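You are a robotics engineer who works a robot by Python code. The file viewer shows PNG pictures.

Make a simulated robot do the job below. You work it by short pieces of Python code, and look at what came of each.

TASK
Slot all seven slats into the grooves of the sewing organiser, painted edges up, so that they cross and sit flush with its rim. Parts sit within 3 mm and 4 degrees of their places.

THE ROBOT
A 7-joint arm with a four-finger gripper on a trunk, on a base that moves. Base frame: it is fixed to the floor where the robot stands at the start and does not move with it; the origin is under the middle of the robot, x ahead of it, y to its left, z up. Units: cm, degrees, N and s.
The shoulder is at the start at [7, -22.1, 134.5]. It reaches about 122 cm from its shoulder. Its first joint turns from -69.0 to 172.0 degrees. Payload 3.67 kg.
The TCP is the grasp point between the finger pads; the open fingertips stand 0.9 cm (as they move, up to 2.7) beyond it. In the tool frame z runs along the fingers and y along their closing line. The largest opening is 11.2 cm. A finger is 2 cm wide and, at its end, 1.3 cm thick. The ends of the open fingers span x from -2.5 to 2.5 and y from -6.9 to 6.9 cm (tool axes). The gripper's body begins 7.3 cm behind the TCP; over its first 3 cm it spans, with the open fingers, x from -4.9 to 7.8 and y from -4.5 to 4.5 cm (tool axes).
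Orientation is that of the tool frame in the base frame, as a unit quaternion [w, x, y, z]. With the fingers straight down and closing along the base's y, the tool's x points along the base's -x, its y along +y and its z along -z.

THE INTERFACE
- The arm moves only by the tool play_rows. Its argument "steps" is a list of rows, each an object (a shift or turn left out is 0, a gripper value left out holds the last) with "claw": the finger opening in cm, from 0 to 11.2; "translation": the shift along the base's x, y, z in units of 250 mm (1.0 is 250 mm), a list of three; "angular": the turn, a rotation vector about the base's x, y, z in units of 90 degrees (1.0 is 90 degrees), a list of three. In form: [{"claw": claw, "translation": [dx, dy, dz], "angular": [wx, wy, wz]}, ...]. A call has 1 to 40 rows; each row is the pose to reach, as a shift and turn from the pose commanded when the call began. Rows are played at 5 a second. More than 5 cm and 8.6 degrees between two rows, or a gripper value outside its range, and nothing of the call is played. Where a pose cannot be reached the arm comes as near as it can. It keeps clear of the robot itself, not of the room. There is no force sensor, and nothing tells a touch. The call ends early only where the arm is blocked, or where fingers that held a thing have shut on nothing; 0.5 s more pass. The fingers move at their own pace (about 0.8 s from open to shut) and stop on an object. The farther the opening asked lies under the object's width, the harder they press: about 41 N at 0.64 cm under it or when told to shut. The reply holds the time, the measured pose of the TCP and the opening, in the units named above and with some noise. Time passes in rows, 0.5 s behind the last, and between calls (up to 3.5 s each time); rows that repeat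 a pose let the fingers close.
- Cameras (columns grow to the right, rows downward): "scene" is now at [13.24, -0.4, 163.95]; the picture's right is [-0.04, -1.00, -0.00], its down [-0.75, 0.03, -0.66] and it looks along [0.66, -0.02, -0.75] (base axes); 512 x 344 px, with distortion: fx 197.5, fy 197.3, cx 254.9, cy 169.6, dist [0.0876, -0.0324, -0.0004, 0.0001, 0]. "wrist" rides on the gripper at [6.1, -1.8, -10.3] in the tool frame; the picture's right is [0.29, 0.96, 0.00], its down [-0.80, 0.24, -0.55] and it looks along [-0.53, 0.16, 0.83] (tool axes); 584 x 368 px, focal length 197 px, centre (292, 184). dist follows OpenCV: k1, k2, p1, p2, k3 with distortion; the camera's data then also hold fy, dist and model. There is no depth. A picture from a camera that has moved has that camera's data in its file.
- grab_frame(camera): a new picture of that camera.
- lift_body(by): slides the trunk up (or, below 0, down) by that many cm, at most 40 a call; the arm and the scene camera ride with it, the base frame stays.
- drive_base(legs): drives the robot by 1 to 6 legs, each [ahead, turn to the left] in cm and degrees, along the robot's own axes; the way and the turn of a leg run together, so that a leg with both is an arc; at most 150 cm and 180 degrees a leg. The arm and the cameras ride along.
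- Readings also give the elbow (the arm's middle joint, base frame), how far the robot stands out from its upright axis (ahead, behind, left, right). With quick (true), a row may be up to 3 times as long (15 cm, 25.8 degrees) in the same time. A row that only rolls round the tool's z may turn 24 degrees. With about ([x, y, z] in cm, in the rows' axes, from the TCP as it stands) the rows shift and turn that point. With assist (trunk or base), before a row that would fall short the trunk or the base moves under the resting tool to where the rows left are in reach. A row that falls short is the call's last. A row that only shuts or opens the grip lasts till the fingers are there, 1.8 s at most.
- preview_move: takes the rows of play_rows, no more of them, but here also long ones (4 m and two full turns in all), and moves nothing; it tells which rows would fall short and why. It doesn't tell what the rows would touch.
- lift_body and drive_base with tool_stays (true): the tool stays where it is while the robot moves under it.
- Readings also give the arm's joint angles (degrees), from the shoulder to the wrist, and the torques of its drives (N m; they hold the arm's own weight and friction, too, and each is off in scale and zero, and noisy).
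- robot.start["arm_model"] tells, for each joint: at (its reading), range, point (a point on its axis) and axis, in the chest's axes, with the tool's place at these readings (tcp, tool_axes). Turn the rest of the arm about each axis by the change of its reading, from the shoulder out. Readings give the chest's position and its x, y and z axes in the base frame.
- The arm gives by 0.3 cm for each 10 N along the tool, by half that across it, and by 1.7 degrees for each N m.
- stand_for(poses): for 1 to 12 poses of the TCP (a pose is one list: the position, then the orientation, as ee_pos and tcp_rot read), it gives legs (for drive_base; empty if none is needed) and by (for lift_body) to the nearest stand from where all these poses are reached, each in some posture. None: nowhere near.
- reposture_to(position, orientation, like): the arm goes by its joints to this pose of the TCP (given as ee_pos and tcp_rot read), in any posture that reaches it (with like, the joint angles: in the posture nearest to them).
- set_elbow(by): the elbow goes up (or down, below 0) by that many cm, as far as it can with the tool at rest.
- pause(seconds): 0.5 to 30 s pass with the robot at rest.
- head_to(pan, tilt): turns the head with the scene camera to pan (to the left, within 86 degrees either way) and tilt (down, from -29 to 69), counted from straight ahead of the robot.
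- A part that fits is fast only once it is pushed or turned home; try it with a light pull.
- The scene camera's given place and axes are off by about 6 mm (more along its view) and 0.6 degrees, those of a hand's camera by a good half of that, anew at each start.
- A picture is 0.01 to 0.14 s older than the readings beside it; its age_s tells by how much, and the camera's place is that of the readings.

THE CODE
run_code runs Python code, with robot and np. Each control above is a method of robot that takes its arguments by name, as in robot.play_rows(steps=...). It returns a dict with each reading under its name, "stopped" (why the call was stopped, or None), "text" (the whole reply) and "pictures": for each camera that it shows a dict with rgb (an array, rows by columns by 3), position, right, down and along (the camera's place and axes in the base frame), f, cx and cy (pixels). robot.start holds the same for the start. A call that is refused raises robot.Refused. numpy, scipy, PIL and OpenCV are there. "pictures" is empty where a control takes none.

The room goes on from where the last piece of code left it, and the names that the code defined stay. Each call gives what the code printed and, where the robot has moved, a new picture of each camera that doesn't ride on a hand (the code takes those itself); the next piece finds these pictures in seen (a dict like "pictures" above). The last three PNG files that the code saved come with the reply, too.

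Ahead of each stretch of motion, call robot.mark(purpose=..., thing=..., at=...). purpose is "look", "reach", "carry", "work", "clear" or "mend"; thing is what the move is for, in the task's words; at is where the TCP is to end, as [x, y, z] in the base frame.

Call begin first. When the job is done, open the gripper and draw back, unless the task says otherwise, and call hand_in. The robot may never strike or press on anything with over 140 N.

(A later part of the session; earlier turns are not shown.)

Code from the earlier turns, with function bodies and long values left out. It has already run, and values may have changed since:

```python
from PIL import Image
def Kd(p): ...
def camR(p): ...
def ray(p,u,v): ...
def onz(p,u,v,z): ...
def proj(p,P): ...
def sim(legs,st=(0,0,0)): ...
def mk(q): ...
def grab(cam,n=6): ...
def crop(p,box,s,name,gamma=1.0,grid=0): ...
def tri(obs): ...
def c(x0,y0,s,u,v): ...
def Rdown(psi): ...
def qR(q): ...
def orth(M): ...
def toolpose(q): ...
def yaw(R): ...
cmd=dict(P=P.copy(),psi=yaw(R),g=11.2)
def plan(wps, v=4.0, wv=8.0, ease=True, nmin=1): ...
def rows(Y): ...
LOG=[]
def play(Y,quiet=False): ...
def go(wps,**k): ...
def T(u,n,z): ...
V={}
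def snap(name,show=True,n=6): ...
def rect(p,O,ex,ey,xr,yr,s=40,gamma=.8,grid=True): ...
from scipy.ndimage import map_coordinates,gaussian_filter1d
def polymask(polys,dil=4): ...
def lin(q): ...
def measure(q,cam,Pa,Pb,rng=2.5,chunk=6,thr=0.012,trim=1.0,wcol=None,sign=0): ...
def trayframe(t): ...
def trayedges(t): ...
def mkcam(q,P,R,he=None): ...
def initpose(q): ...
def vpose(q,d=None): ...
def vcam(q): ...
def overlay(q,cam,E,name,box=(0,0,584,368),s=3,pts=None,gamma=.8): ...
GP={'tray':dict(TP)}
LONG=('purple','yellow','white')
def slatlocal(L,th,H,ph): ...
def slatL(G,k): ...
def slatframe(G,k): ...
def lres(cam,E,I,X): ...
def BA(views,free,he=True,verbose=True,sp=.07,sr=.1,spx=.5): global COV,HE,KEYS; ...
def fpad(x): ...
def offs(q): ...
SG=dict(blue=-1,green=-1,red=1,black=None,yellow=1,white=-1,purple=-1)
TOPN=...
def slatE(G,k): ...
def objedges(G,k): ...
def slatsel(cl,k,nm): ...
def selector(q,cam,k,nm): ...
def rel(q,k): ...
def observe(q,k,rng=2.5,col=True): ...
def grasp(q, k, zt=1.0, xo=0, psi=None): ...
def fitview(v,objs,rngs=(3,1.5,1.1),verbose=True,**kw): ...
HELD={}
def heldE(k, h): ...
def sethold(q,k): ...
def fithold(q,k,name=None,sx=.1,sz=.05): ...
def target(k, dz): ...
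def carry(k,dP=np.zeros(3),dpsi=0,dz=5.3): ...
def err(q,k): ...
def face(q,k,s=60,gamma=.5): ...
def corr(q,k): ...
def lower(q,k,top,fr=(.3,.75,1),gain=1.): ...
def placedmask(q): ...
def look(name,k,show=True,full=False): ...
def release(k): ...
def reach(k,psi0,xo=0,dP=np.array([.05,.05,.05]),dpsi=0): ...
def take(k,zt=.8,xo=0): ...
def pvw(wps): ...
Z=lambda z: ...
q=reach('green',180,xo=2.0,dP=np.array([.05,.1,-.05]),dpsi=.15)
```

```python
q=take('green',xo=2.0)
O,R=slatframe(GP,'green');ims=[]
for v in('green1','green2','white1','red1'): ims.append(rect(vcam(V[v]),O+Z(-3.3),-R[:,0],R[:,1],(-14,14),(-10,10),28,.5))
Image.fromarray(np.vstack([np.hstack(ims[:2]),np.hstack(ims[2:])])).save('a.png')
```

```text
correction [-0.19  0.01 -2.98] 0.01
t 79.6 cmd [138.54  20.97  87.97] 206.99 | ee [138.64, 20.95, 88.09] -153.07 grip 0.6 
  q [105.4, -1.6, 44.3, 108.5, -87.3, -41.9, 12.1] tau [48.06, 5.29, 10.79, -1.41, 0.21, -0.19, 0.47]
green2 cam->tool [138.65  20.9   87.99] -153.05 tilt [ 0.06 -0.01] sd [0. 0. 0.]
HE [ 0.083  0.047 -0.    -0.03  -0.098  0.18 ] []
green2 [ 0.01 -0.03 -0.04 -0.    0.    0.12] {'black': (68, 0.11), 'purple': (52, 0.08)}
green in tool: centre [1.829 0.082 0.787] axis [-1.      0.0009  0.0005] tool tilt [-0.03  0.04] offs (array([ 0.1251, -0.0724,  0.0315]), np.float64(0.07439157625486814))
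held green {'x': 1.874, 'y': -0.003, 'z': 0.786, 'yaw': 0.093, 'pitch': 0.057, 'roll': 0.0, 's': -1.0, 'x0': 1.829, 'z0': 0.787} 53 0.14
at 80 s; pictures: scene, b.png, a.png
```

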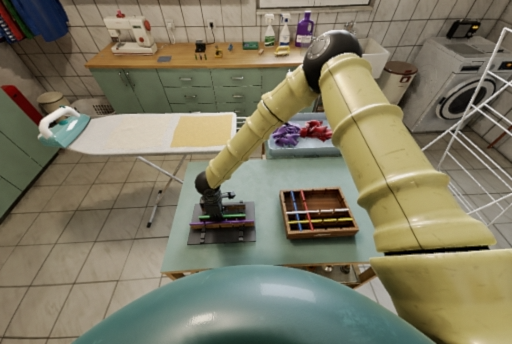

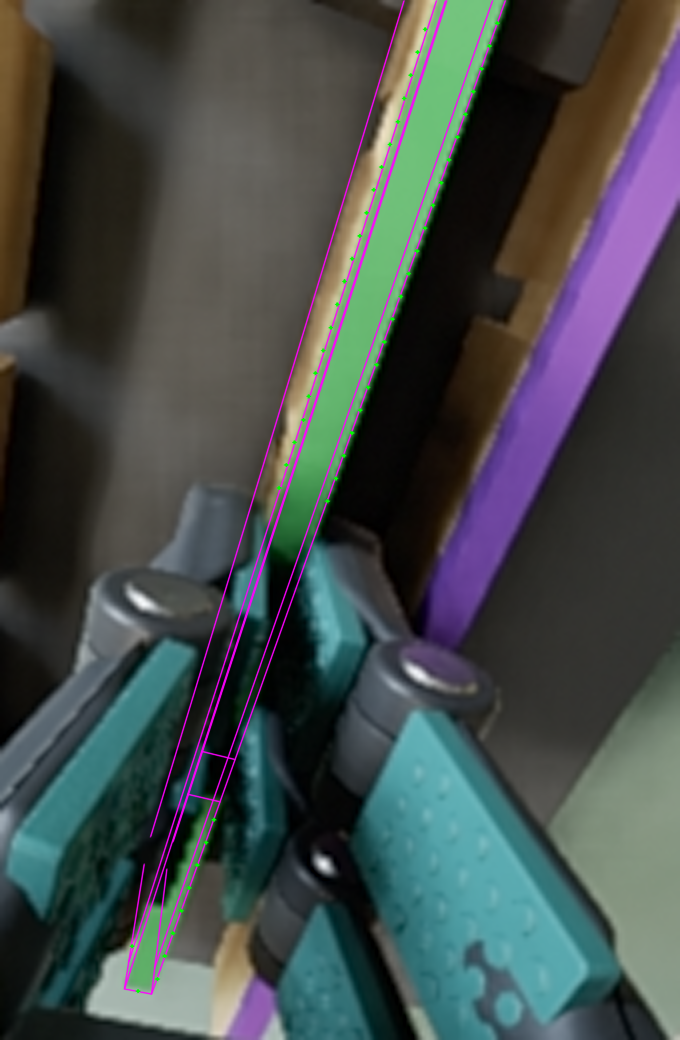

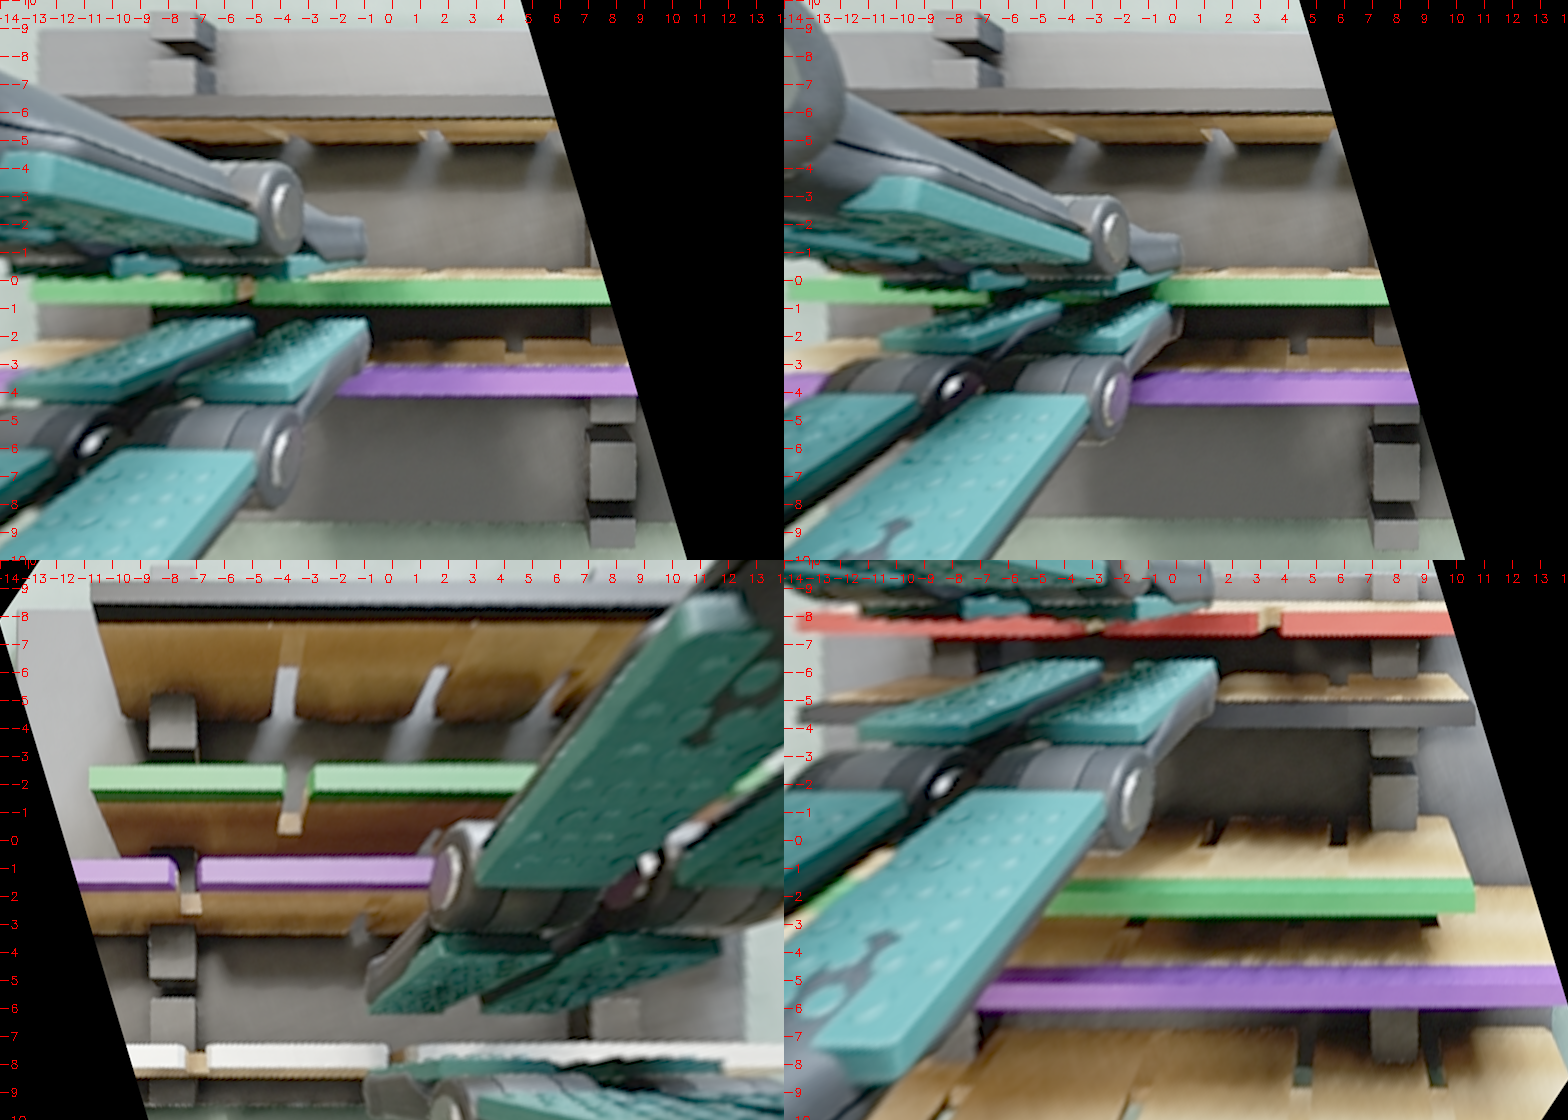

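```python
def notchx(q,k):
    h=HELD[k];cam=mkcam(q,np.zeros(3),np.eye(3));t=GP['tray'];res=[]
    gs=[g for g in (['u0','u1','u2','u3'] if k in LONG else ['n0','n1','n2']) if g not in TOPN[k]]
    for g in gs:
        x0=h['x']+h['s']*SG[k]*t[g]
        if not 3<x0<9.3: continue
        xs=np.arange(-.9,.9,.01)+x0;pr=[]
        for z in(2.7,3.,3.3,3.6):
            uv=proj(cam,[(x,h['y']-.3,h['z']+z) for x in xs]);pr.append([map_coordinates(q['rgbf'][...,c_],[uv[:,1],uv[:,0]],order=3) for c_ in range(3)])
        g_=np.linalg.norm(gaussian_filter1d(np.mean(pr,0),4,axis=1,order=1),axis=0);a=np.argmax(g_[20:90])+20;b=np.argmax(g_[90:160])+90
        print(' notch',g,'at',round(x0,2),'edges',xs[a].round(2),xs[b].round(2),'-> x',round(h['x']+(xs[a]+xs[b])/2-x0,3),'strength',g_[[a,b]].round(1))
notchx(V['green2'],'green')
carry('green',np.array([.12,-.03,0]),0.1,dz=5.1);q=look('green3','green',full=True);notchx(q,'green')
```

```text
notch n1 at 3.26 edges 3.02 3.57 -> x 1.909 strength [2.9 4.5]
 notch n2 at 7.66 edges 7.34 7.99 -> x 1.879 strength [5.4 7. ]
psi 206.99105941203334 -> 118.55639243259108
17 every row is in reach
t 83.5 cmd [101.51  -2.22  93.46] 118.56 | ee [101.8, -2.34, 93.6] 118.41 grip 0.6 
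  q [123.2, 38.7, 18.9, 121.4, -88.7, -36.8, 63.4] tau [42.06, -8.2, 8.92, 0.32, 0.28, -0.3, 0.47]
green3 cam->tool [101.76  -2.2   93.46] 118.46 tilt [-0.2  0.2] sd [0. 0. 0.]
HE [ 0.083  0.047 -0.    -0.03  -0.098  0.18 ] []
green3 [-0.01 -0.17 -0.03 -0.06  0.    0.04] {'tray': (180, 0.08)}
tray {'cx': 101.78, 'cy': -0.03, 'a': 28.56, 'z': 87.58, 'L': 28.13, 'W': 21.12, 'wall': 1.07, 'gd': 0.42, 'mw': 0.95, 'gw': 0.69, 'fl': 4.47, 'u0': 8.82, 'u1': 4.21, 'u2': -1.19, 'u3': -7.19, 'n0': -3.81, 'n1': 1.39, 'n2': 5.79} HE [ 0.07  0.05 -0.   -0.02 -0.1   0.18] [-0.01 -0.13 -0.02 -0.08  0.02  0.03]
held green {'x': 1.877, 'y': 0.009, 'z': 0.81, 'yaw': 0.125, 'pitch': 0.033, 'roll': 0.0, 's': -1.0, 'x0': 1.829, 'z0': 0.787} 46 0.12
green ends (u,n,z over rim): bottom [ 0.08 -0.18  0.71] [ 0.01 -0.18  0.64] top [ 0.1  -0.2   5.16] [ 0.02 -0.2   5.08] offs [ 0.27 -0.17  0.05] -0.09
 notch n1 at 3.26 edges 2.87 3.64 -> x 1.872 strength [2.3 3.1]
 notch n2 at 7.67 edges 7.32 7.88 -> x 1.807 strength [ 8.2 18.3]
at 83 s; pictures: scene, a.png
```

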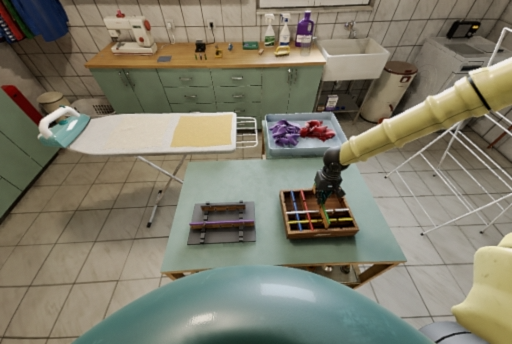

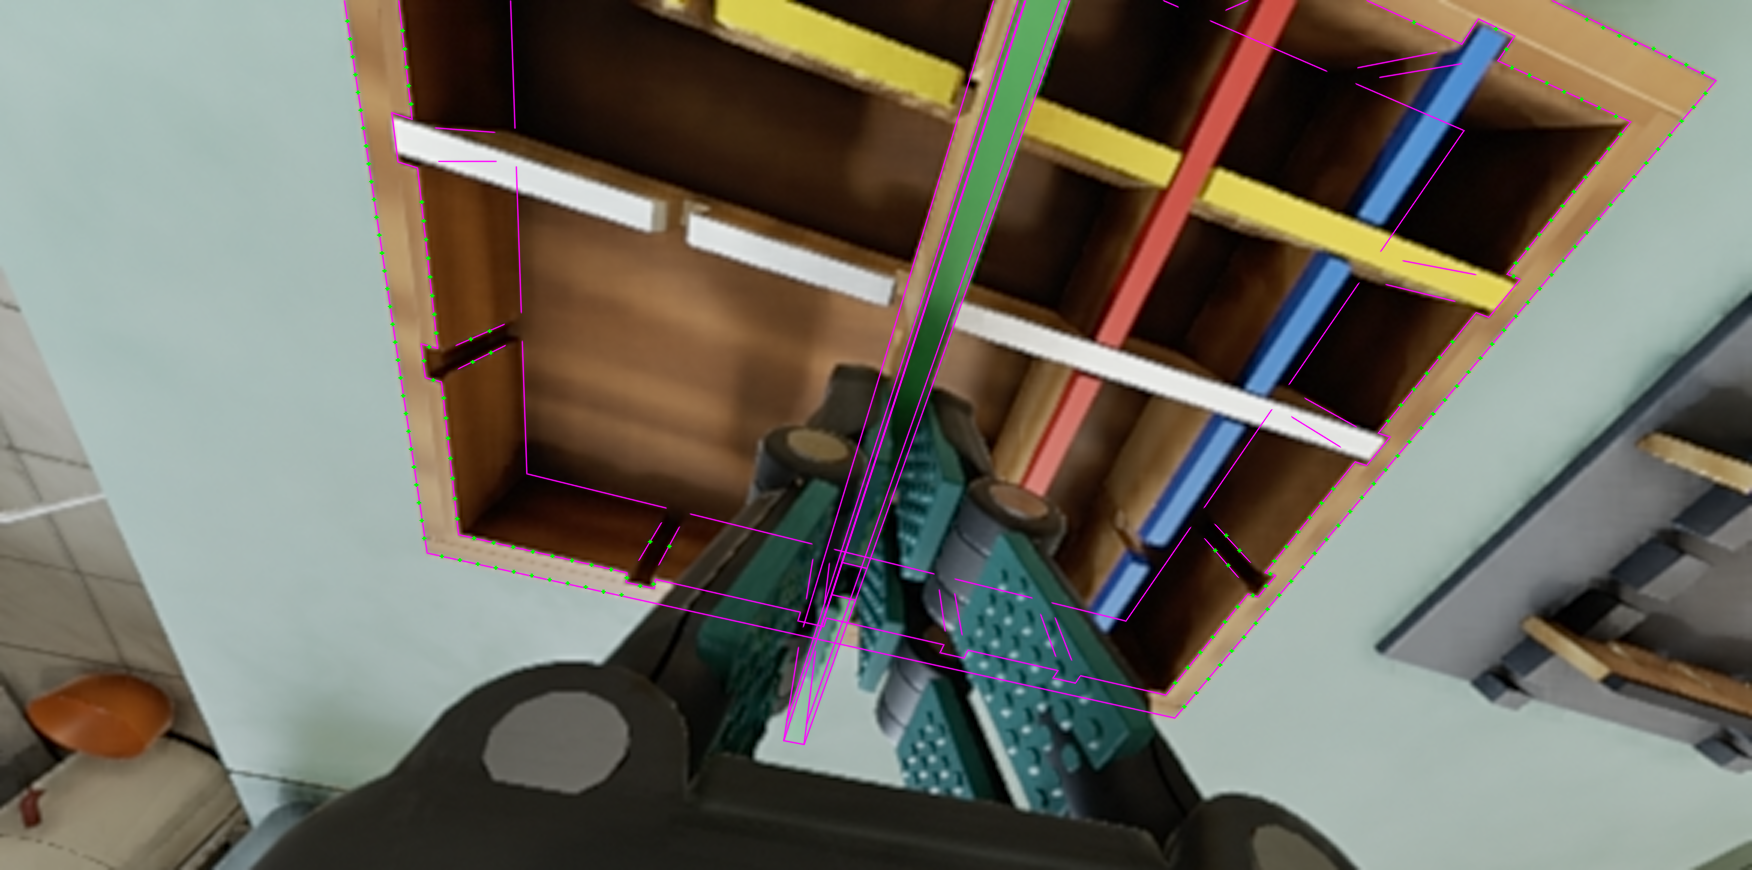

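```python
HELD['green']['yaw']=0.03
lower(q,'green',3.3,fr=(.08,.28,.62,1),gain=1.0);q=look('green5','green');notchx(q,'green')
```

```text
green ends (u,n,z over rim): bottom [ 0.07 -0.18  0.71] [ 0.02 -0.18  0.64] top [ 0.08 -0.2   5.16] [ 0.04 -0.2   5.08] offs [ 0.27 -0.17  0.05] -0.09
corr [-0.13  0.14 -0.  ] 0.12 down 1.82
t 84.7 cmd [101.38  -2.09  91.64] 118.68 | ee [101.67, -2.32, 91.74] 118.66 grip 0.6 
  q [121.3, 38.8, 19.0, 120.9, -91.1, -35.8, 64.9] tau [41.07, -6.8, 6.58, -0.2, 0.62, -0.72, 0.22]
green5 cam->tool [101.38  -2.06  91.73] 118.62 tilt [-0.06  0.26] sd [0. 0. 0.]
HE [ 0.069  0.05  -0.    -0.023 -0.105  0.181] []
green5 [ 0.01 -0.05  0.06 -0.02 -0.01  0.01] {'tray': (188, 0.05)}
held green {'x': 1.873, 'y': 0.014, 'z': 0.808, 'yaw': 0.095, 'pitch': 0.029, 'roll': 0.0, 's': -1.0, 'x0': 1.829, 'z0': 0.787} 47 0.16
green ends (u,n,z over rim): bottom [-0.07  0.06 -1.02] [-0.07  0.06 -1.07] top [-0.07  0.05  3.43] [-0.07  0.05  3.38] offs [ 0.15 -0.15  0.16] -0.03
 notch n1 at 3.26 edges 3.0 3.41 -> x 1.818 strength [3.1 2.9]
 notch n2 at 7.66 edges 7.33 7.88 -> x 1.818 strength [8.1 8.5]
at 85 s; pictures: scene, a.png
```

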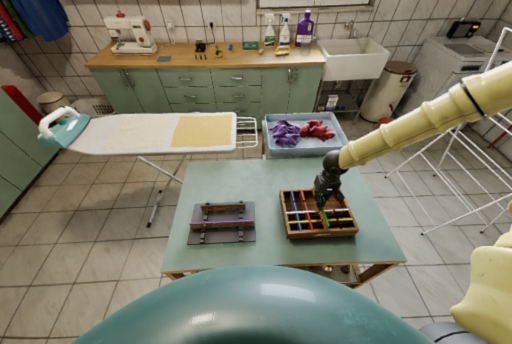

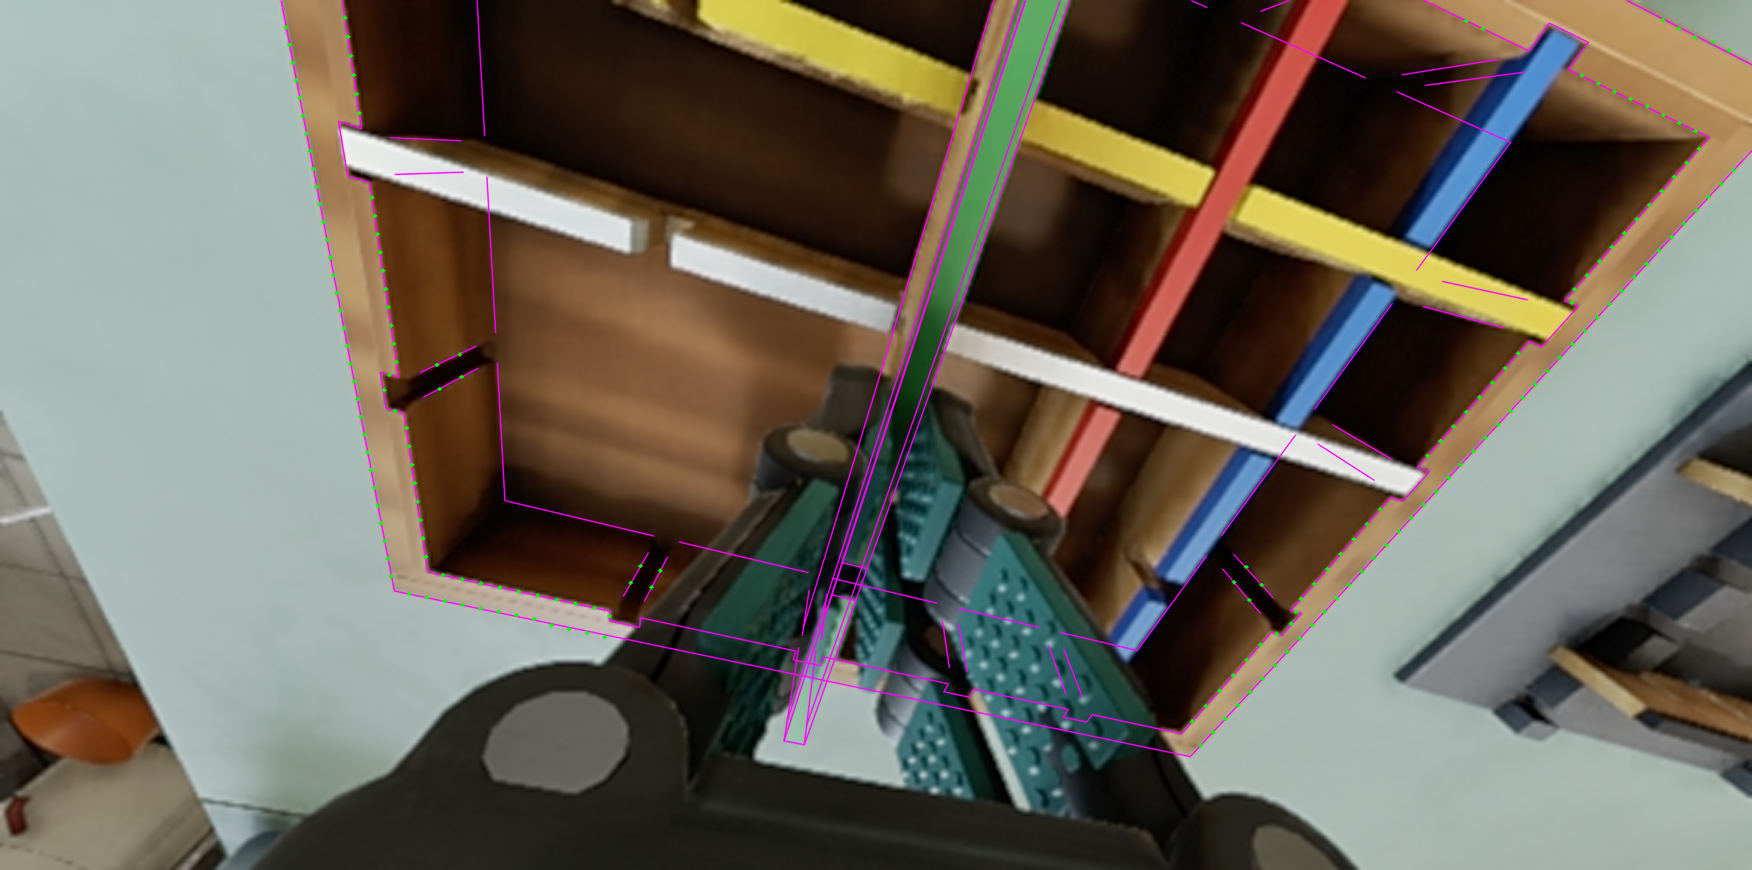

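```python
lower(q,'green',-.2,fr=(.15,.35,.6,.85,1),gain=.9);q=look('green6','green')
Op,Rp_=slatframe(GP,'purple');Ot,Rt=trayframe(GP['tray']);t=GP['tray']
Ob=slatframe(GP,'black')[0]
for xo in(1.19,4.5):
  Pp=Op+xo*Rp_[:,0];Pt=Ot+Rt[:,1]*t['n0']-xo*Rt[:,0]
  for a,b in((27,208.6),(207,28.6),(207,388.6)): print(xo,a,b,pvw([(cmd['P']+Z(4),cmd['psi'],1.4),(Pp+Z(4),a,1.4),(Pp+Z(.8),a,1.4),(Pp+Z(7),a,1.4),(Pt+Z(6),b,1.4),(Pt+Z(.8),b,1.4)]))
```

```text
green ends (u,n,z over rim): bottom [-0.07  0.06 -1.02] [-0.07  0.06 -1.07] top [-0.07  0.05  3.43] [-0.07  0.05  3.38] offs [ 0.15 -0.15  0.16] -0.03
corr [ 0.09 -0.02 -0.  ] 0.0 down 3.61
t 86.1 cmd [101.46  -2.1   88.03] 118.68 | ee [101.6, -2.21, 88.37] 118.56 grip 0.6 
  q [117.4, 37.1, 18.7, 119.0, -94.4, -33.4, 67.9] tau [34.97, -5.39, 4.89, 0.83, 0.6, -0.08, 0.27]
green6 cam->tool [101.58  -2.12  88.36] 118.72 tilt [-0.07 -0.08] sd [0. 0. 0.]
HE [ 0.069  0.05  -0.    -0.023 -0.105  0.181] []
green6 [ 0.01 -0.03  0.07  0.05  0.02 -0.  ] {'tray': (160, 0.05)}
held green {'x': 1.876, 'y': 0.028, 'z': 0.81, 'yaw': -0.037, 'pitch': 0.037, 'roll': 0.0, 's': -1.0, 'x0': 1.829, 'z0': 0.787} 40 0.11
green ends (u,n,z over rim): bottom [-0.01  0.06 -4.4 ] [ 0.03  0.06 -4.42] top [-0.    0.06  0.05] [0.04 0.06 0.03] offs [ 0.14 -0.09  0.4 ] -0.04
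1.19 27 208.6 every row is in reach
1.19 207 28.6 every row is in reach
1.19 207 388.6 would fall short: row 9, 10 (row 9: joint 7 at its end (1 is at the shoulder); short by 6.6 cm and 28.0 degrees; another posture of the arm reaches the last pose; with assist the robot looks for a place from which the rows are in reach)
4.5 27 208.6 would fall short: row 5 (row 5: joint 6, 7 at its end (1 is at the shoulder); short by 0.8 cm and 0.0 degrees; another posture of the arm reaches the last pose; with assist the robot looks for a place from which the rows are in reach)
4.5 207 28.6 every row is in reach
4.5 207 388.6 would fall short: row 9, 10 (row 9: joint 7 at its end (1 is at the shoulder); short by 8.2 cm and 30.0 degrees; another posture of the arm reaches the last pose; with assist the robot looks for a place from which the rows are in reach)
at 86 s; pictures: scene, a.png
```

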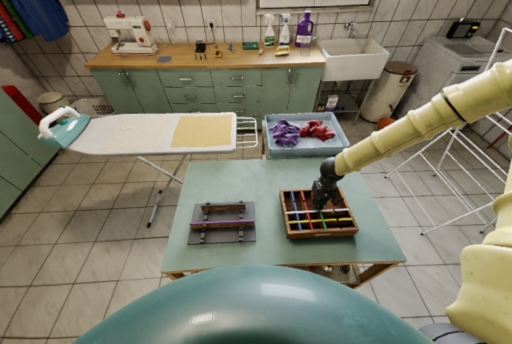

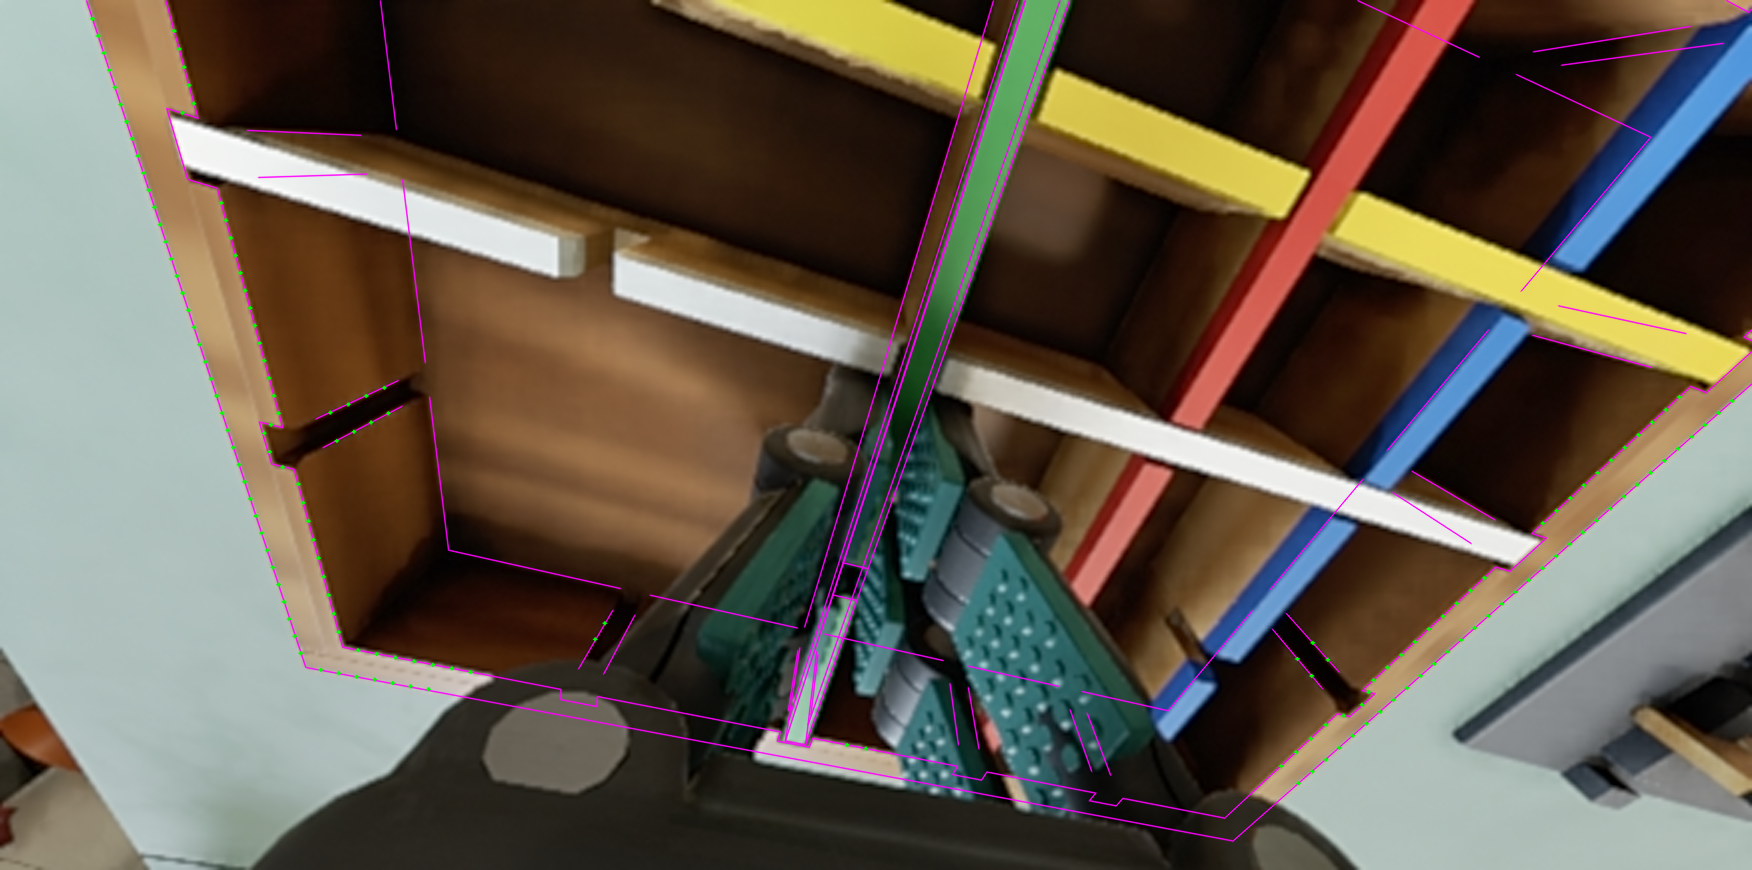

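```python
release('green');q=reach('purple',180,xo=4.55,dP=np.array([.18,.03,.03]),dpsi=.1)
```

```text
15 every row is in reach
t 90.8 cmd [139.55  24.53  90.89] 207.19 | ee [139.97, 24.49, 90.92] -152.7 grip 1.4 
  q [107.9, -4.2, 46.8, 110.2, -84.8, -43.0, 14.2] tau [47.43, 6.29, 11.19, -1.72, 0.36, -0.27, 0.33]
purple1 cam->tool [140.12  24.57  90.75] -152.81 tilt [-0.22  0.  ] sd [0. 0. 0.]
HE [ 0.069  0.05  -0.    -0.023 -0.105  0.181] []
purple1 [ 0.06 -0.05 -0.   -0.01 -0.01  0.16] {'black': (58, 0.13), 'purple': (62, 0.12)}
HE [ 0.06  0.05 -0.   -0.02 -0.1   0.16] [ 0.04 -0.05 -0.   -0.01 -0.01  0.14]
purple in tool: centre [4.815 0.241 3.639] axis [-1.     -0.0019 -0.004 ] tool tilt [0.23 0.19] offs (array([ 0.5408, -0.051 , -0.0533]), np.float64(0.19492115116980813))
at 91 s; pictures: scene, a.png
```

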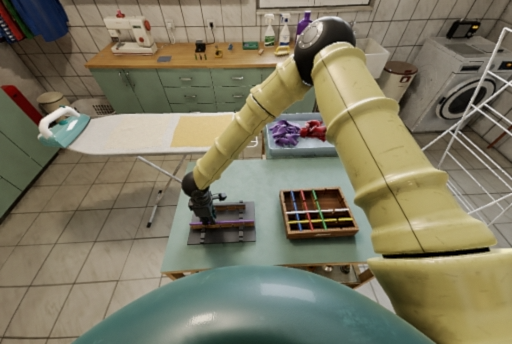

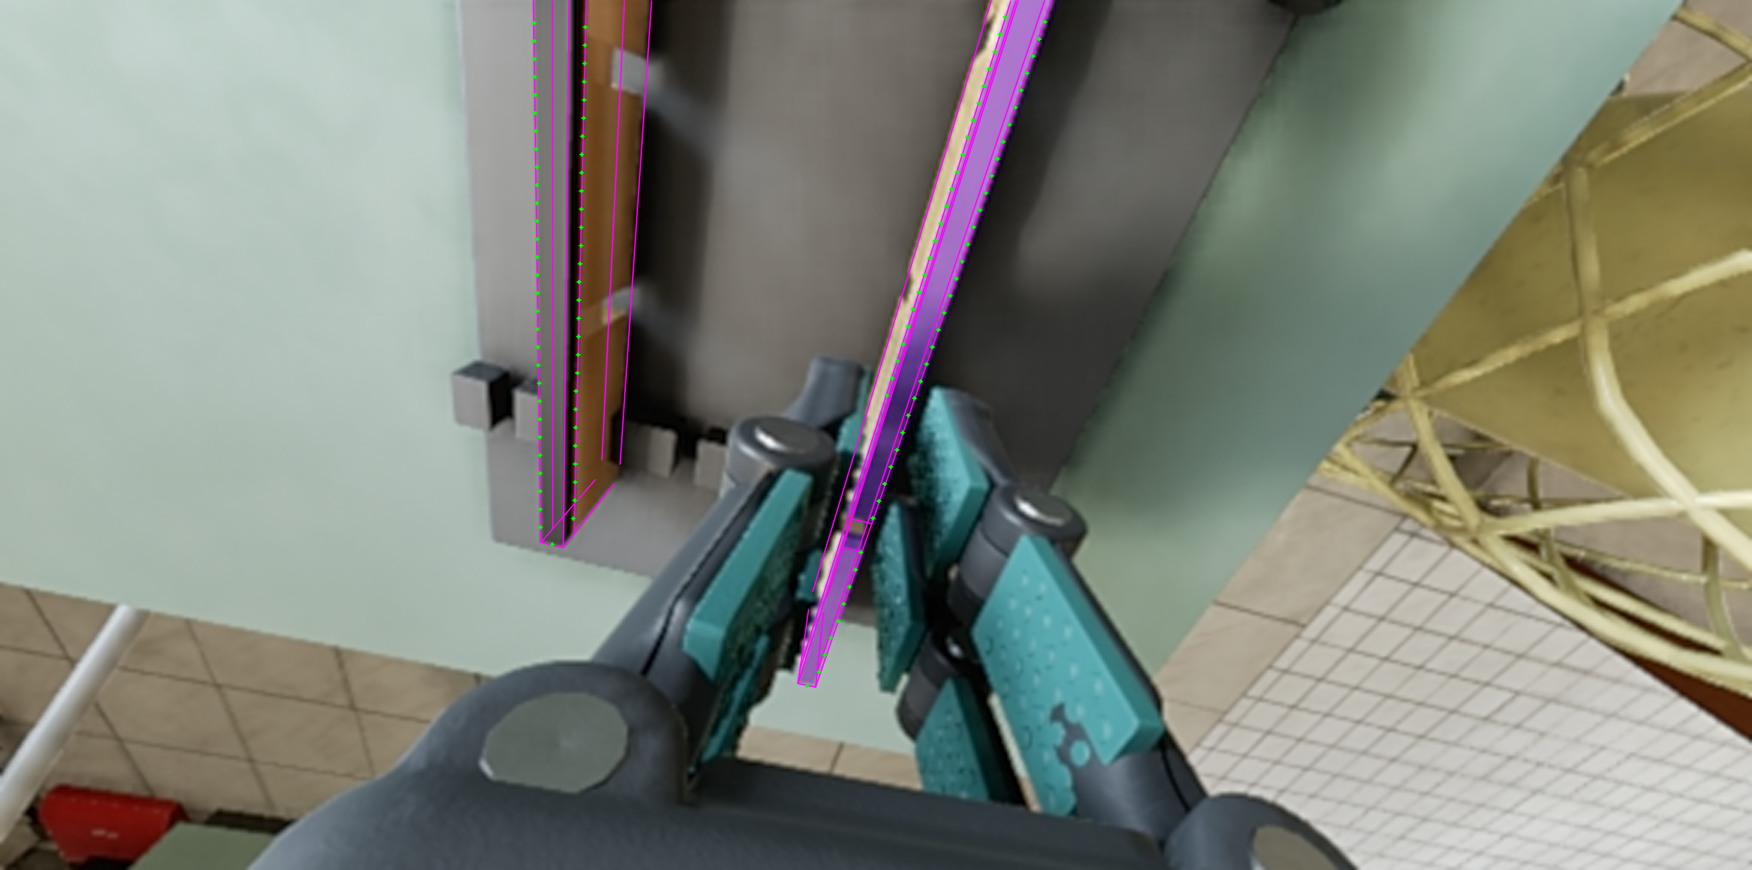

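```python
def grasp(q,k,zt=1.0,xo=0,psi=None):
    dP,dpsi=offs(q);dP=.35*dP+.65*np.array([.14,-.03,.03]);dpsi*=.3;O,R=slatframe(GP,k);P=O+xo*R[:,0]+[0,0,zt]-dP
    psi=GP[k]['a']+180*round((cmd['psi']-GP[k]['a'])/180)-dpsi
    d=P-cmd['P'];print('correction',d.round(2),round(psi-cmd['psi'],2));assert np.linalg.norm(d[:2])<.7 and abs(psi-cmd['psi'])<1.5
    Y=[np.r_[P[:2],cmd['P'][2]+f*d[2],psi,cmd['g']] for f in(.12,.35,.65,.9,1)]+[np.r_[P,psi,0]]
    return play(np.array(Y))
q=take('purple',xo=4.55);notchx(q,'purple');print(target('purple',5.1))
```

```text
correction [-0.1   0.08 -2.87] 0.03
t 92.7 cmd [139.45  24.61  88.01] 207.22 | ee [139.71, 24.72, 88.16] -152.93 grip 0.58 
  q [105.9, -5.1, 45.0, 109.4, -87.5, -41.6, 16.3] tau [46.73, 6.98, 10.91, -0.77, 0.3, -0.23, 0.45]
purple2 cam->tool [139.63  24.65  88.17] -152.86 tilt [-0.09  0.01] sd [0. 0. 0.]
HE [ 0.065  0.048 -0.    -0.02  -0.101  0.158] []
purple2 [-0.   -0.03  0.03 -0.01  0.01  0.02] {'black': (66, 0.07)}
purple in tool: centre [ 4.535 -0.123  0.984] axis [-1.      0.0027 -0.0012] tool tilt [0.07 0.2 ] offs (array([0.2194, 0.0516, 0.1794]), np.float64(-0.09569329222915712))
held purple {'x': 4.516, 'y': 0.027, 'z': 0.955, 'yaw': -0.047, 'pitch': -0.018, 'roll': 0.0, 's': -1.0, 'x0': 4.535, 'z0': 0.984} 53 0.24
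 notch u1 at 8.73 edges 8.52 8.98 -> x 4.536 strength [12.4  7.6]
 notch u2 at 3.33 edges 2.82 3.67 -> x 4.431 strength [2.6 6.6]
(array([99.621 , -5.5063, 93.6413]), np.float64(28.53048880854523))
at 93 s; pictures: scene, b.png
```

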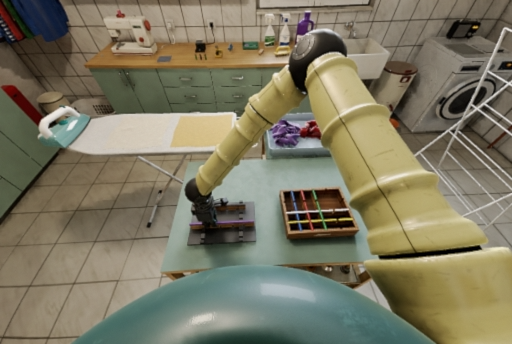

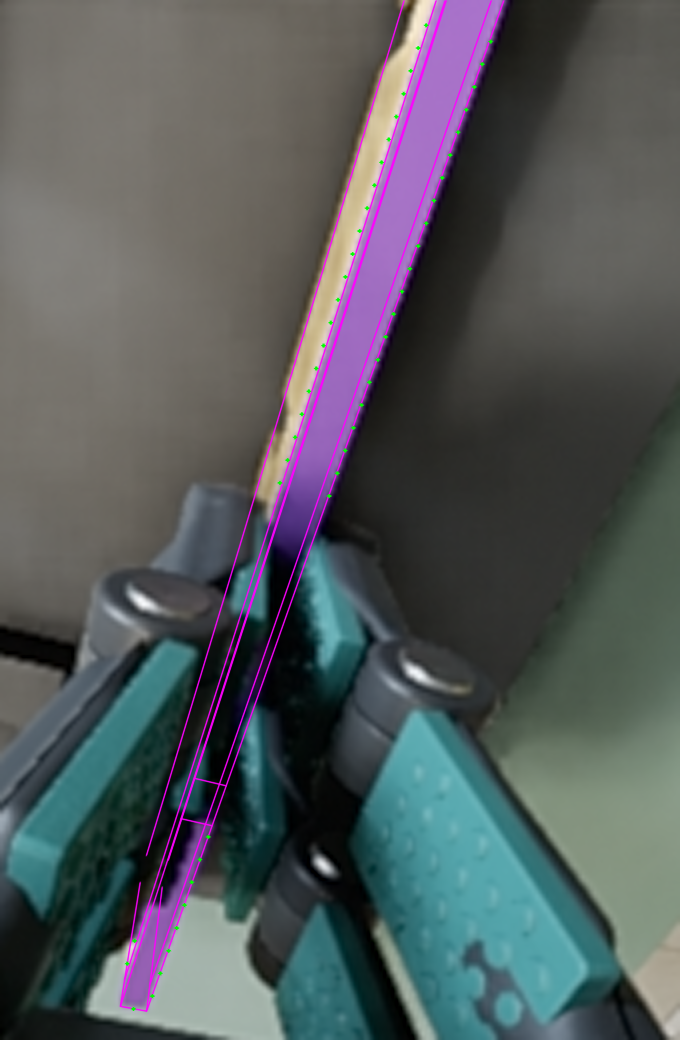

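```python
carry('purple',np.array([.22,-.1,0]),0.,dz=5.2);q=look('purple3','purple',full=True);notchx(q,'purple')
```

```text
psi 207.22390605679678 -> 28.53048880854523
28 every row is in reach
t 98.9 cmd [99.4  -5.41 93.74] 28.53 | ee [99.33, -5.4, 93.9] 28.6 grip 0.58 
  q [126.4, 36.3, 12.6, 118.7, -81.1, -31.7, 144.6] tau [41.84, -9.92, 8.04, -1.91, 0.34, -0.22, 0.41]
purple3 cam->tool [99.48 -5.28 93.92] 28.59 tilt [-0.05  0.21] sd [0. 0. 0.]
HE [ 0.065  0.048 -0.    -0.02  -0.101  0.158] []
purple3 [-0.07 -0.17  0.02 -0.07  0.02 -0.  ] {'tray': (141, 0.12)}
tray {'cx': 101.79, 'cy': -0.0, 'a': 28.58, 'z': 87.6, 'L': 28.11, 'W': 21.1, 'wall': 1.06, 'gd': 0.42, 'mw': 0.95, 'gw': 0.68, 'fl': 4.45, 'u0': 8.81, 'u1': 4.22, 'u2': -1.19, 'u3': -7.19, 'n0': -3.81, 'n1': 1.38, 'n2': 5.78} HE [ 0.05  0.06 -0.   -0.04 -0.1   0.15] [-0.04 -0.11  0.02 -0.08  0.03  0.01]
held purple {'x': 4.477, 'y': 0.058, 'z': 0.987, 'yaw': -0.074, 'pitch': -0.076, 'roll': 0.0, 's': -1.0, 'x0': 4.535, 'z0': 0.984} 55 0.25
purple ends (u,n,z over rim): bottom [-0.28  0.16  0.87] [-0.28  0.12  0.92] top [-0.27  0.15  5.32] [-0.27  0.11  5.37] offs [-0.04 -0.05  0.19] 0.07
 notch u1 at 8.69 edges 8.51 9.08 -> x 4.582 strength [ 5.9 11.4]
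 notch u2 at 3.29 edges 3.18 3.65 -> x 4.602 strength [5.  5.8]
at 99 s; pictures: scene, a.png
```

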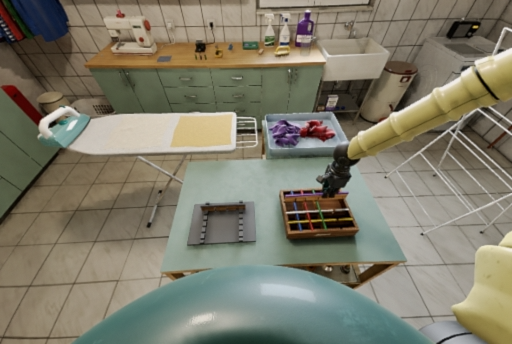

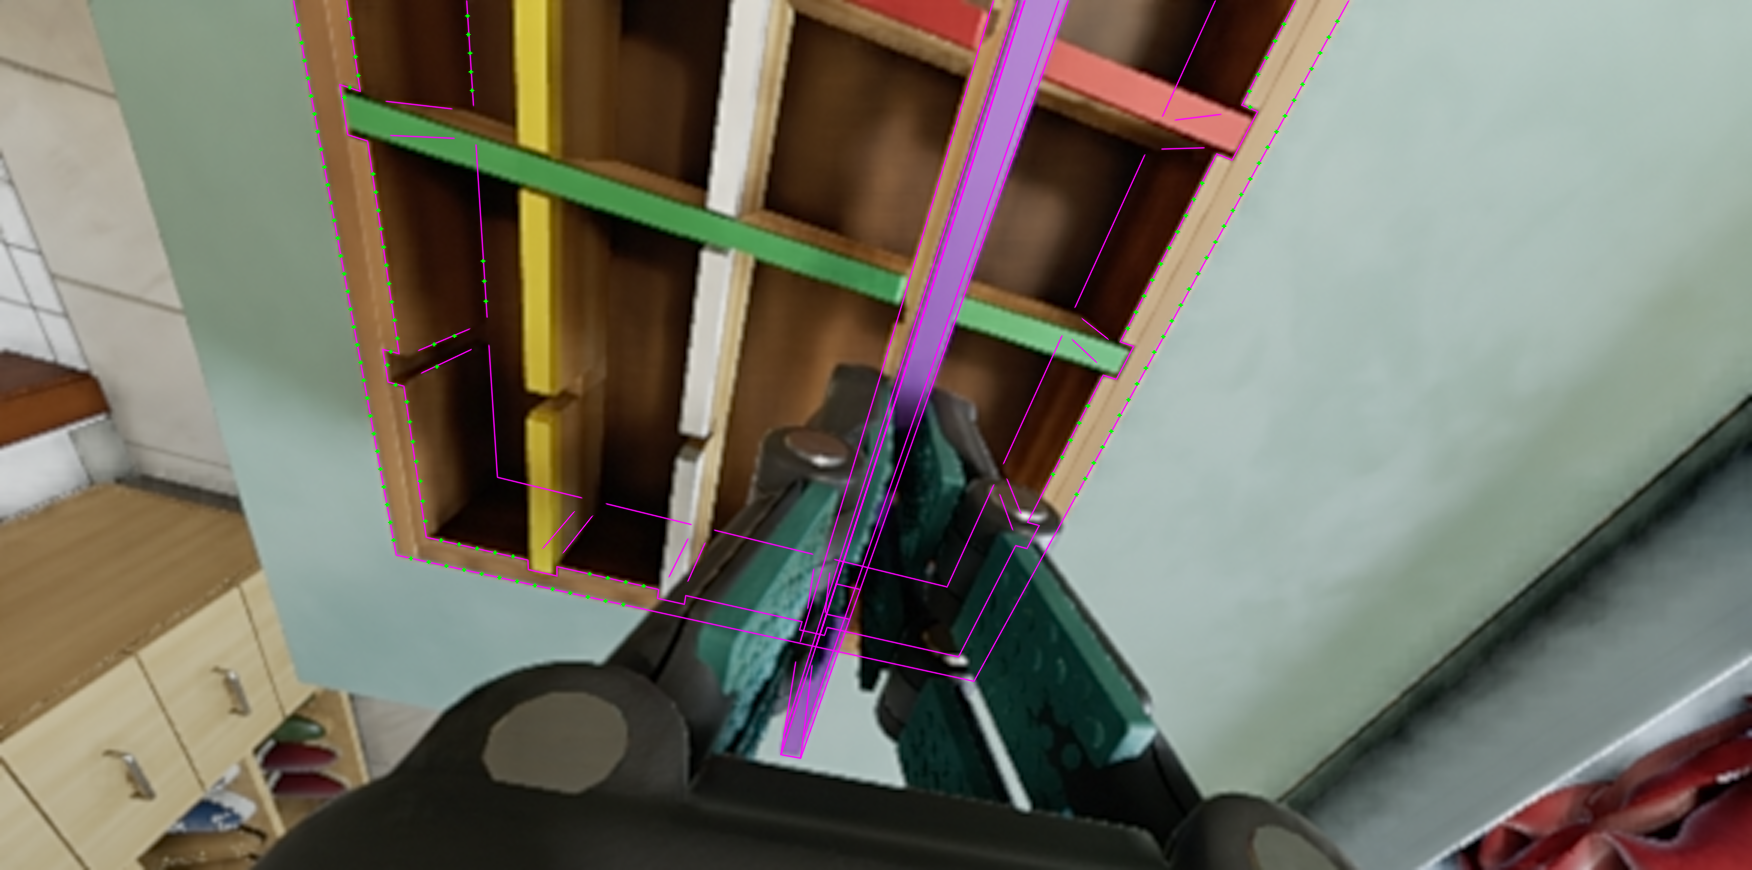

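```python
def fixp(): HELD['purple'].update(x=4.53,y=.045)
fixp();lower(q,'purple',4.65,fr=(.5,1),gain=.95);q=look('purple4','purple',show=False);fixp()
e=err(q,'purple')
if abs(e[:2,:2]).max()<.16:
    lower(q,'purple',3.3,fr=(.15,.55,1),gain=.8);q=look('purple5','purple');fixp();err(q,'purple')
```

```text
purple ends (u,n,z over rim): bottom [-0.22  0.17  0.87] [-0.22  0.13  0.92] top [-0.22  0.17  5.32] [-0.22  0.12  5.37] offs [-0.04 -0.05  0.19] 0.07
corr [ 0.27 -0.03 -0.  ] -0.1 down 0.7
t 99.8 cmd [99.66 -5.43 93.05] 28.44 | ee [99.71, -5.34, 93.22] 28.6 grip 0.58 
  q [125.4, 35.5, 12.7, 118.3, -81.5, -31.0, 145.5] tau [42.81, -9.21, 7.61, -1.62, 0.37, -0.14, 0.38]
purple4 cam->tool [99.86 -5.19 93.11] 28.58 tilt [-0.15  0.2 ] sd [0. 0. 0.]
HE [ 0.05   0.06  -0.    -0.04  -0.105  0.151] []
purple4 [-0.06 -0.09  0.03 -0.05 -0.02  0.05] {'tray': (140, 0.12)}
held purple {'x': 4.48, 'y': 0.059, 'z': 0.988, 'yaw': -0.049, 'pitch': -0.073, 'roll': 0.0, 's': -1.0, 'x0': 4.535, 'z0': 0.984} 54 0.28
purple ends (u,n,z over rim): bottom [0.09 0.09 0.13] [0.09 0.04 0.19] top [0.1  0.07 4.58] [0.1  0.02 4.64] offs [0.07 0.08 0.15] 0.2
purple ends (u,n,z over rim): bottom [0.14 0.1  0.13] [0.14 0.05 0.19] top [0.15 0.09 4.58] [0.15 0.04 4.64] offs [0.07 0.08 0.15] 0.2
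purple ends (u,n,z over rim): bottom [0.14 0.1  0.13] [0.14 0.05 0.19] top [0.15 0.09 4.58] [0.15 0.04 4.64] offs [0.07 0.08 0.15] 0.2
corr [-0.09 -0.14 -0.  ] -0.11 down 1.31
t 100.8 cmd [99.59 -5.54 91.74] 28.35 | ee [99.46, -5.64, 91.86] 28.6 grip 0.58 
  q [123.9, 34.9, 12.4, 117.5, -82.5, -29.7, 146.2] tau [43.9, -8.3, 7.92, -1.48, 0.4, -0.17, 0.29]
purple5 cam->tool [99.71 -5.51 91.86] 28.61 tilt [0.03 0.07] sd [0. 0. 0.]
HE [ 0.05   0.06  -0.    -0.04  -0.105  0.151] []
purple5 [-0.02  0.03 -0.02 -0.06  0.03  0.04] {'tray': (145, 0.11)}
held purple {'x': 4.479, 'y': 0.058, 'z': 0.987, 'yaw': -0.026, 'pitch': -0.074, 'roll': 0.0, 's': -1.0, 'x0': 4.535, 'z0': 0.984} 55 0.24
purple ends (u,n,z over rim): bottom [-0.13 -0.02 -1.21] [-0.13 -0.06 -1.17] top [-0.13 -0.03  3.24] [-0.13 -0.07  3.28] offs [-0.02 -0.    0.11] 0.29
purple ends (u,n,z over rim): bottom [-0.08 -0.01 -1.21] [-0.08 -0.05 -1.17] top [-0.08 -0.01  3.24] [-0.08 -0.05  3.28] offs [-0.02 -0.    0.11] 0.29
at 101 s; pictures: scene, a.png
```

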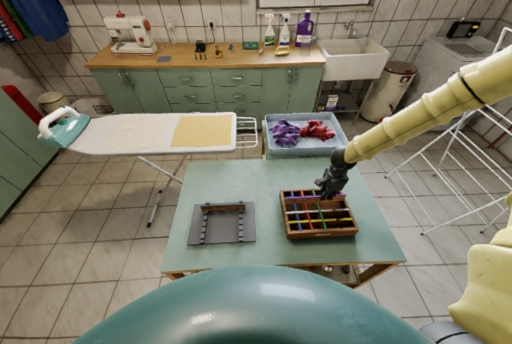

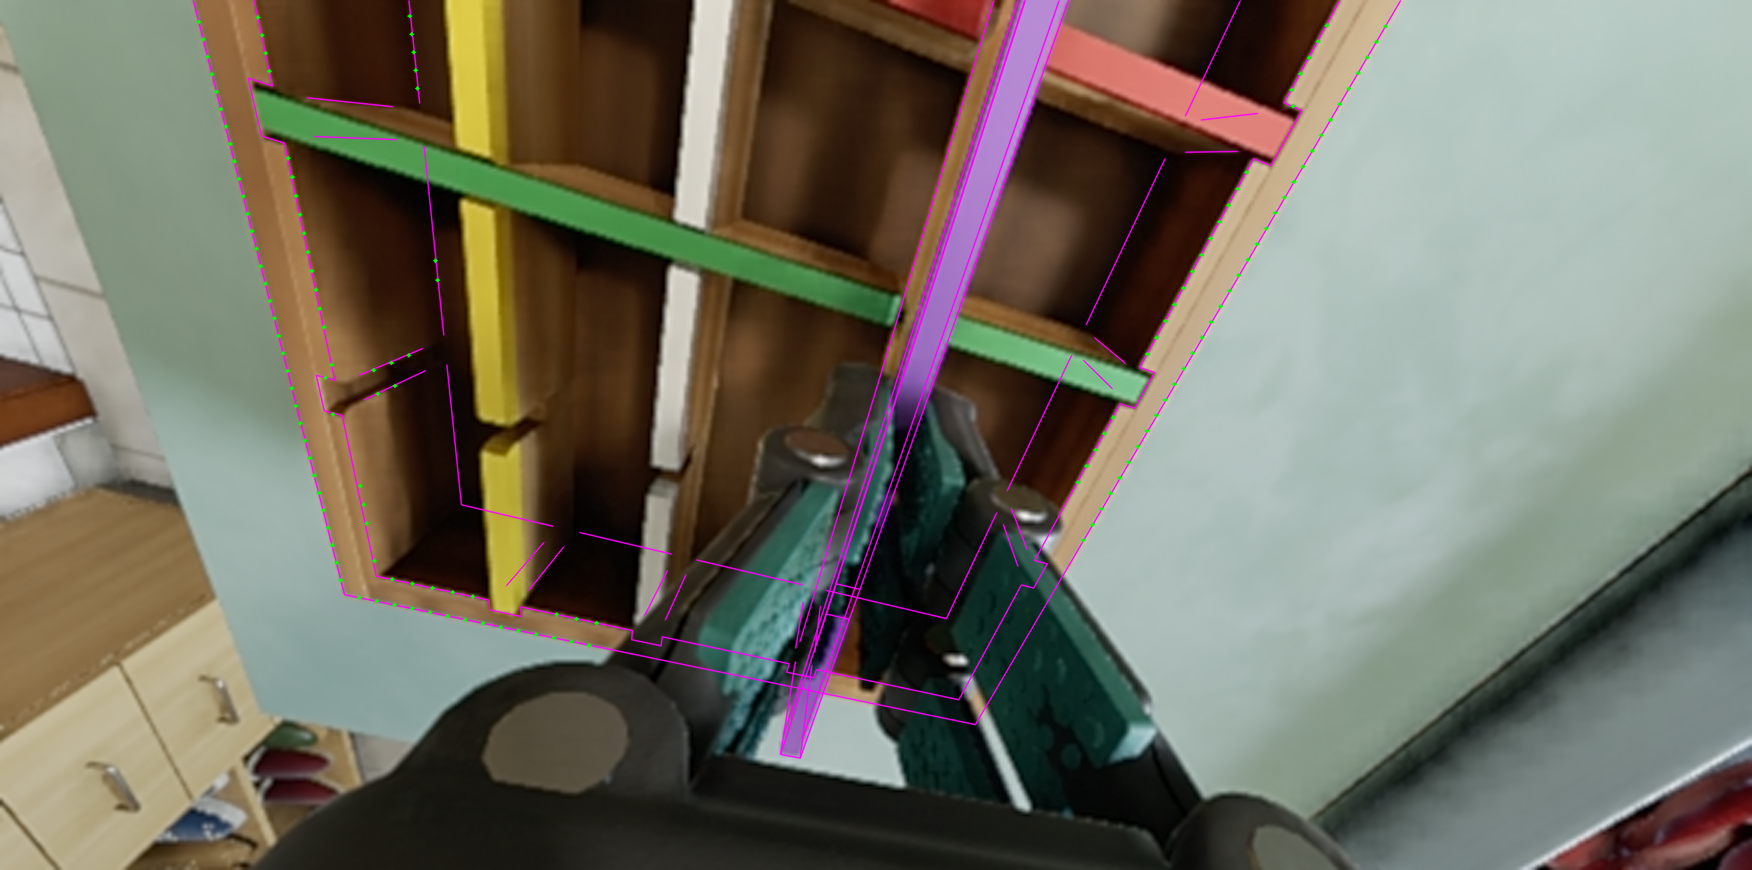

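```python
lower(q,'purple',-.2,fr=(.15,.35,.6,.85,1),gain=.7);q=look('purple6','purple')
```

```text
purple ends (u,n,z over rim): bottom [-0.08 -0.01 -1.21] [-0.08 -0.05 -1.17] top [-0.08 -0.01  3.24] [-0.08 -0.05  3.28] offs [-0.02 -0.    0.11] 0.29
corr [ 0.06  0.07 -0.  ] -0.09 down 3.46
t 102.0 cmd [99.63 -5.49 88.28] 28.29 | ee [99.66, -5.53, 88.48] 28.35 grip 0.58 
  q [119.9, 33.5, 12.4, 115.6, -85.5, -27.2, 149.4] tau [39.59, -7.55, 6.84, -0.14, 0.68, 0.42, 0.41]
purple6 cam->tool [99.77 -5.34 88.51] 28.38 tilt [-0.07  0.17] sd [0. 0. 0.]
HE [ 0.05   0.06  -0.    -0.04  -0.105  0.151] []
purple6 [-0.08 -0.03  0.06 -0.06  0.    0.03] {'tray': (120, 0.16)}
held purple {'x': 4.495, 'y': 0.056, 'z': 0.993, 'yaw': -0.065, 'pitch': -0.055, 'roll': 0.0, 's': -1.0, 'x0': 4.535, 'z0': 0.984} 54 0.3
purple ends (u,n,z over rim): bottom [-0.03 -0.05 -4.49] [-0.03  0.01 -4.47] top [-0.02 -0.05 -0.04] [-0.02 -0.   -0.02] offs [0.   0.02 0.28] 0.12
at 102 s; pictures: scene, a.png
```

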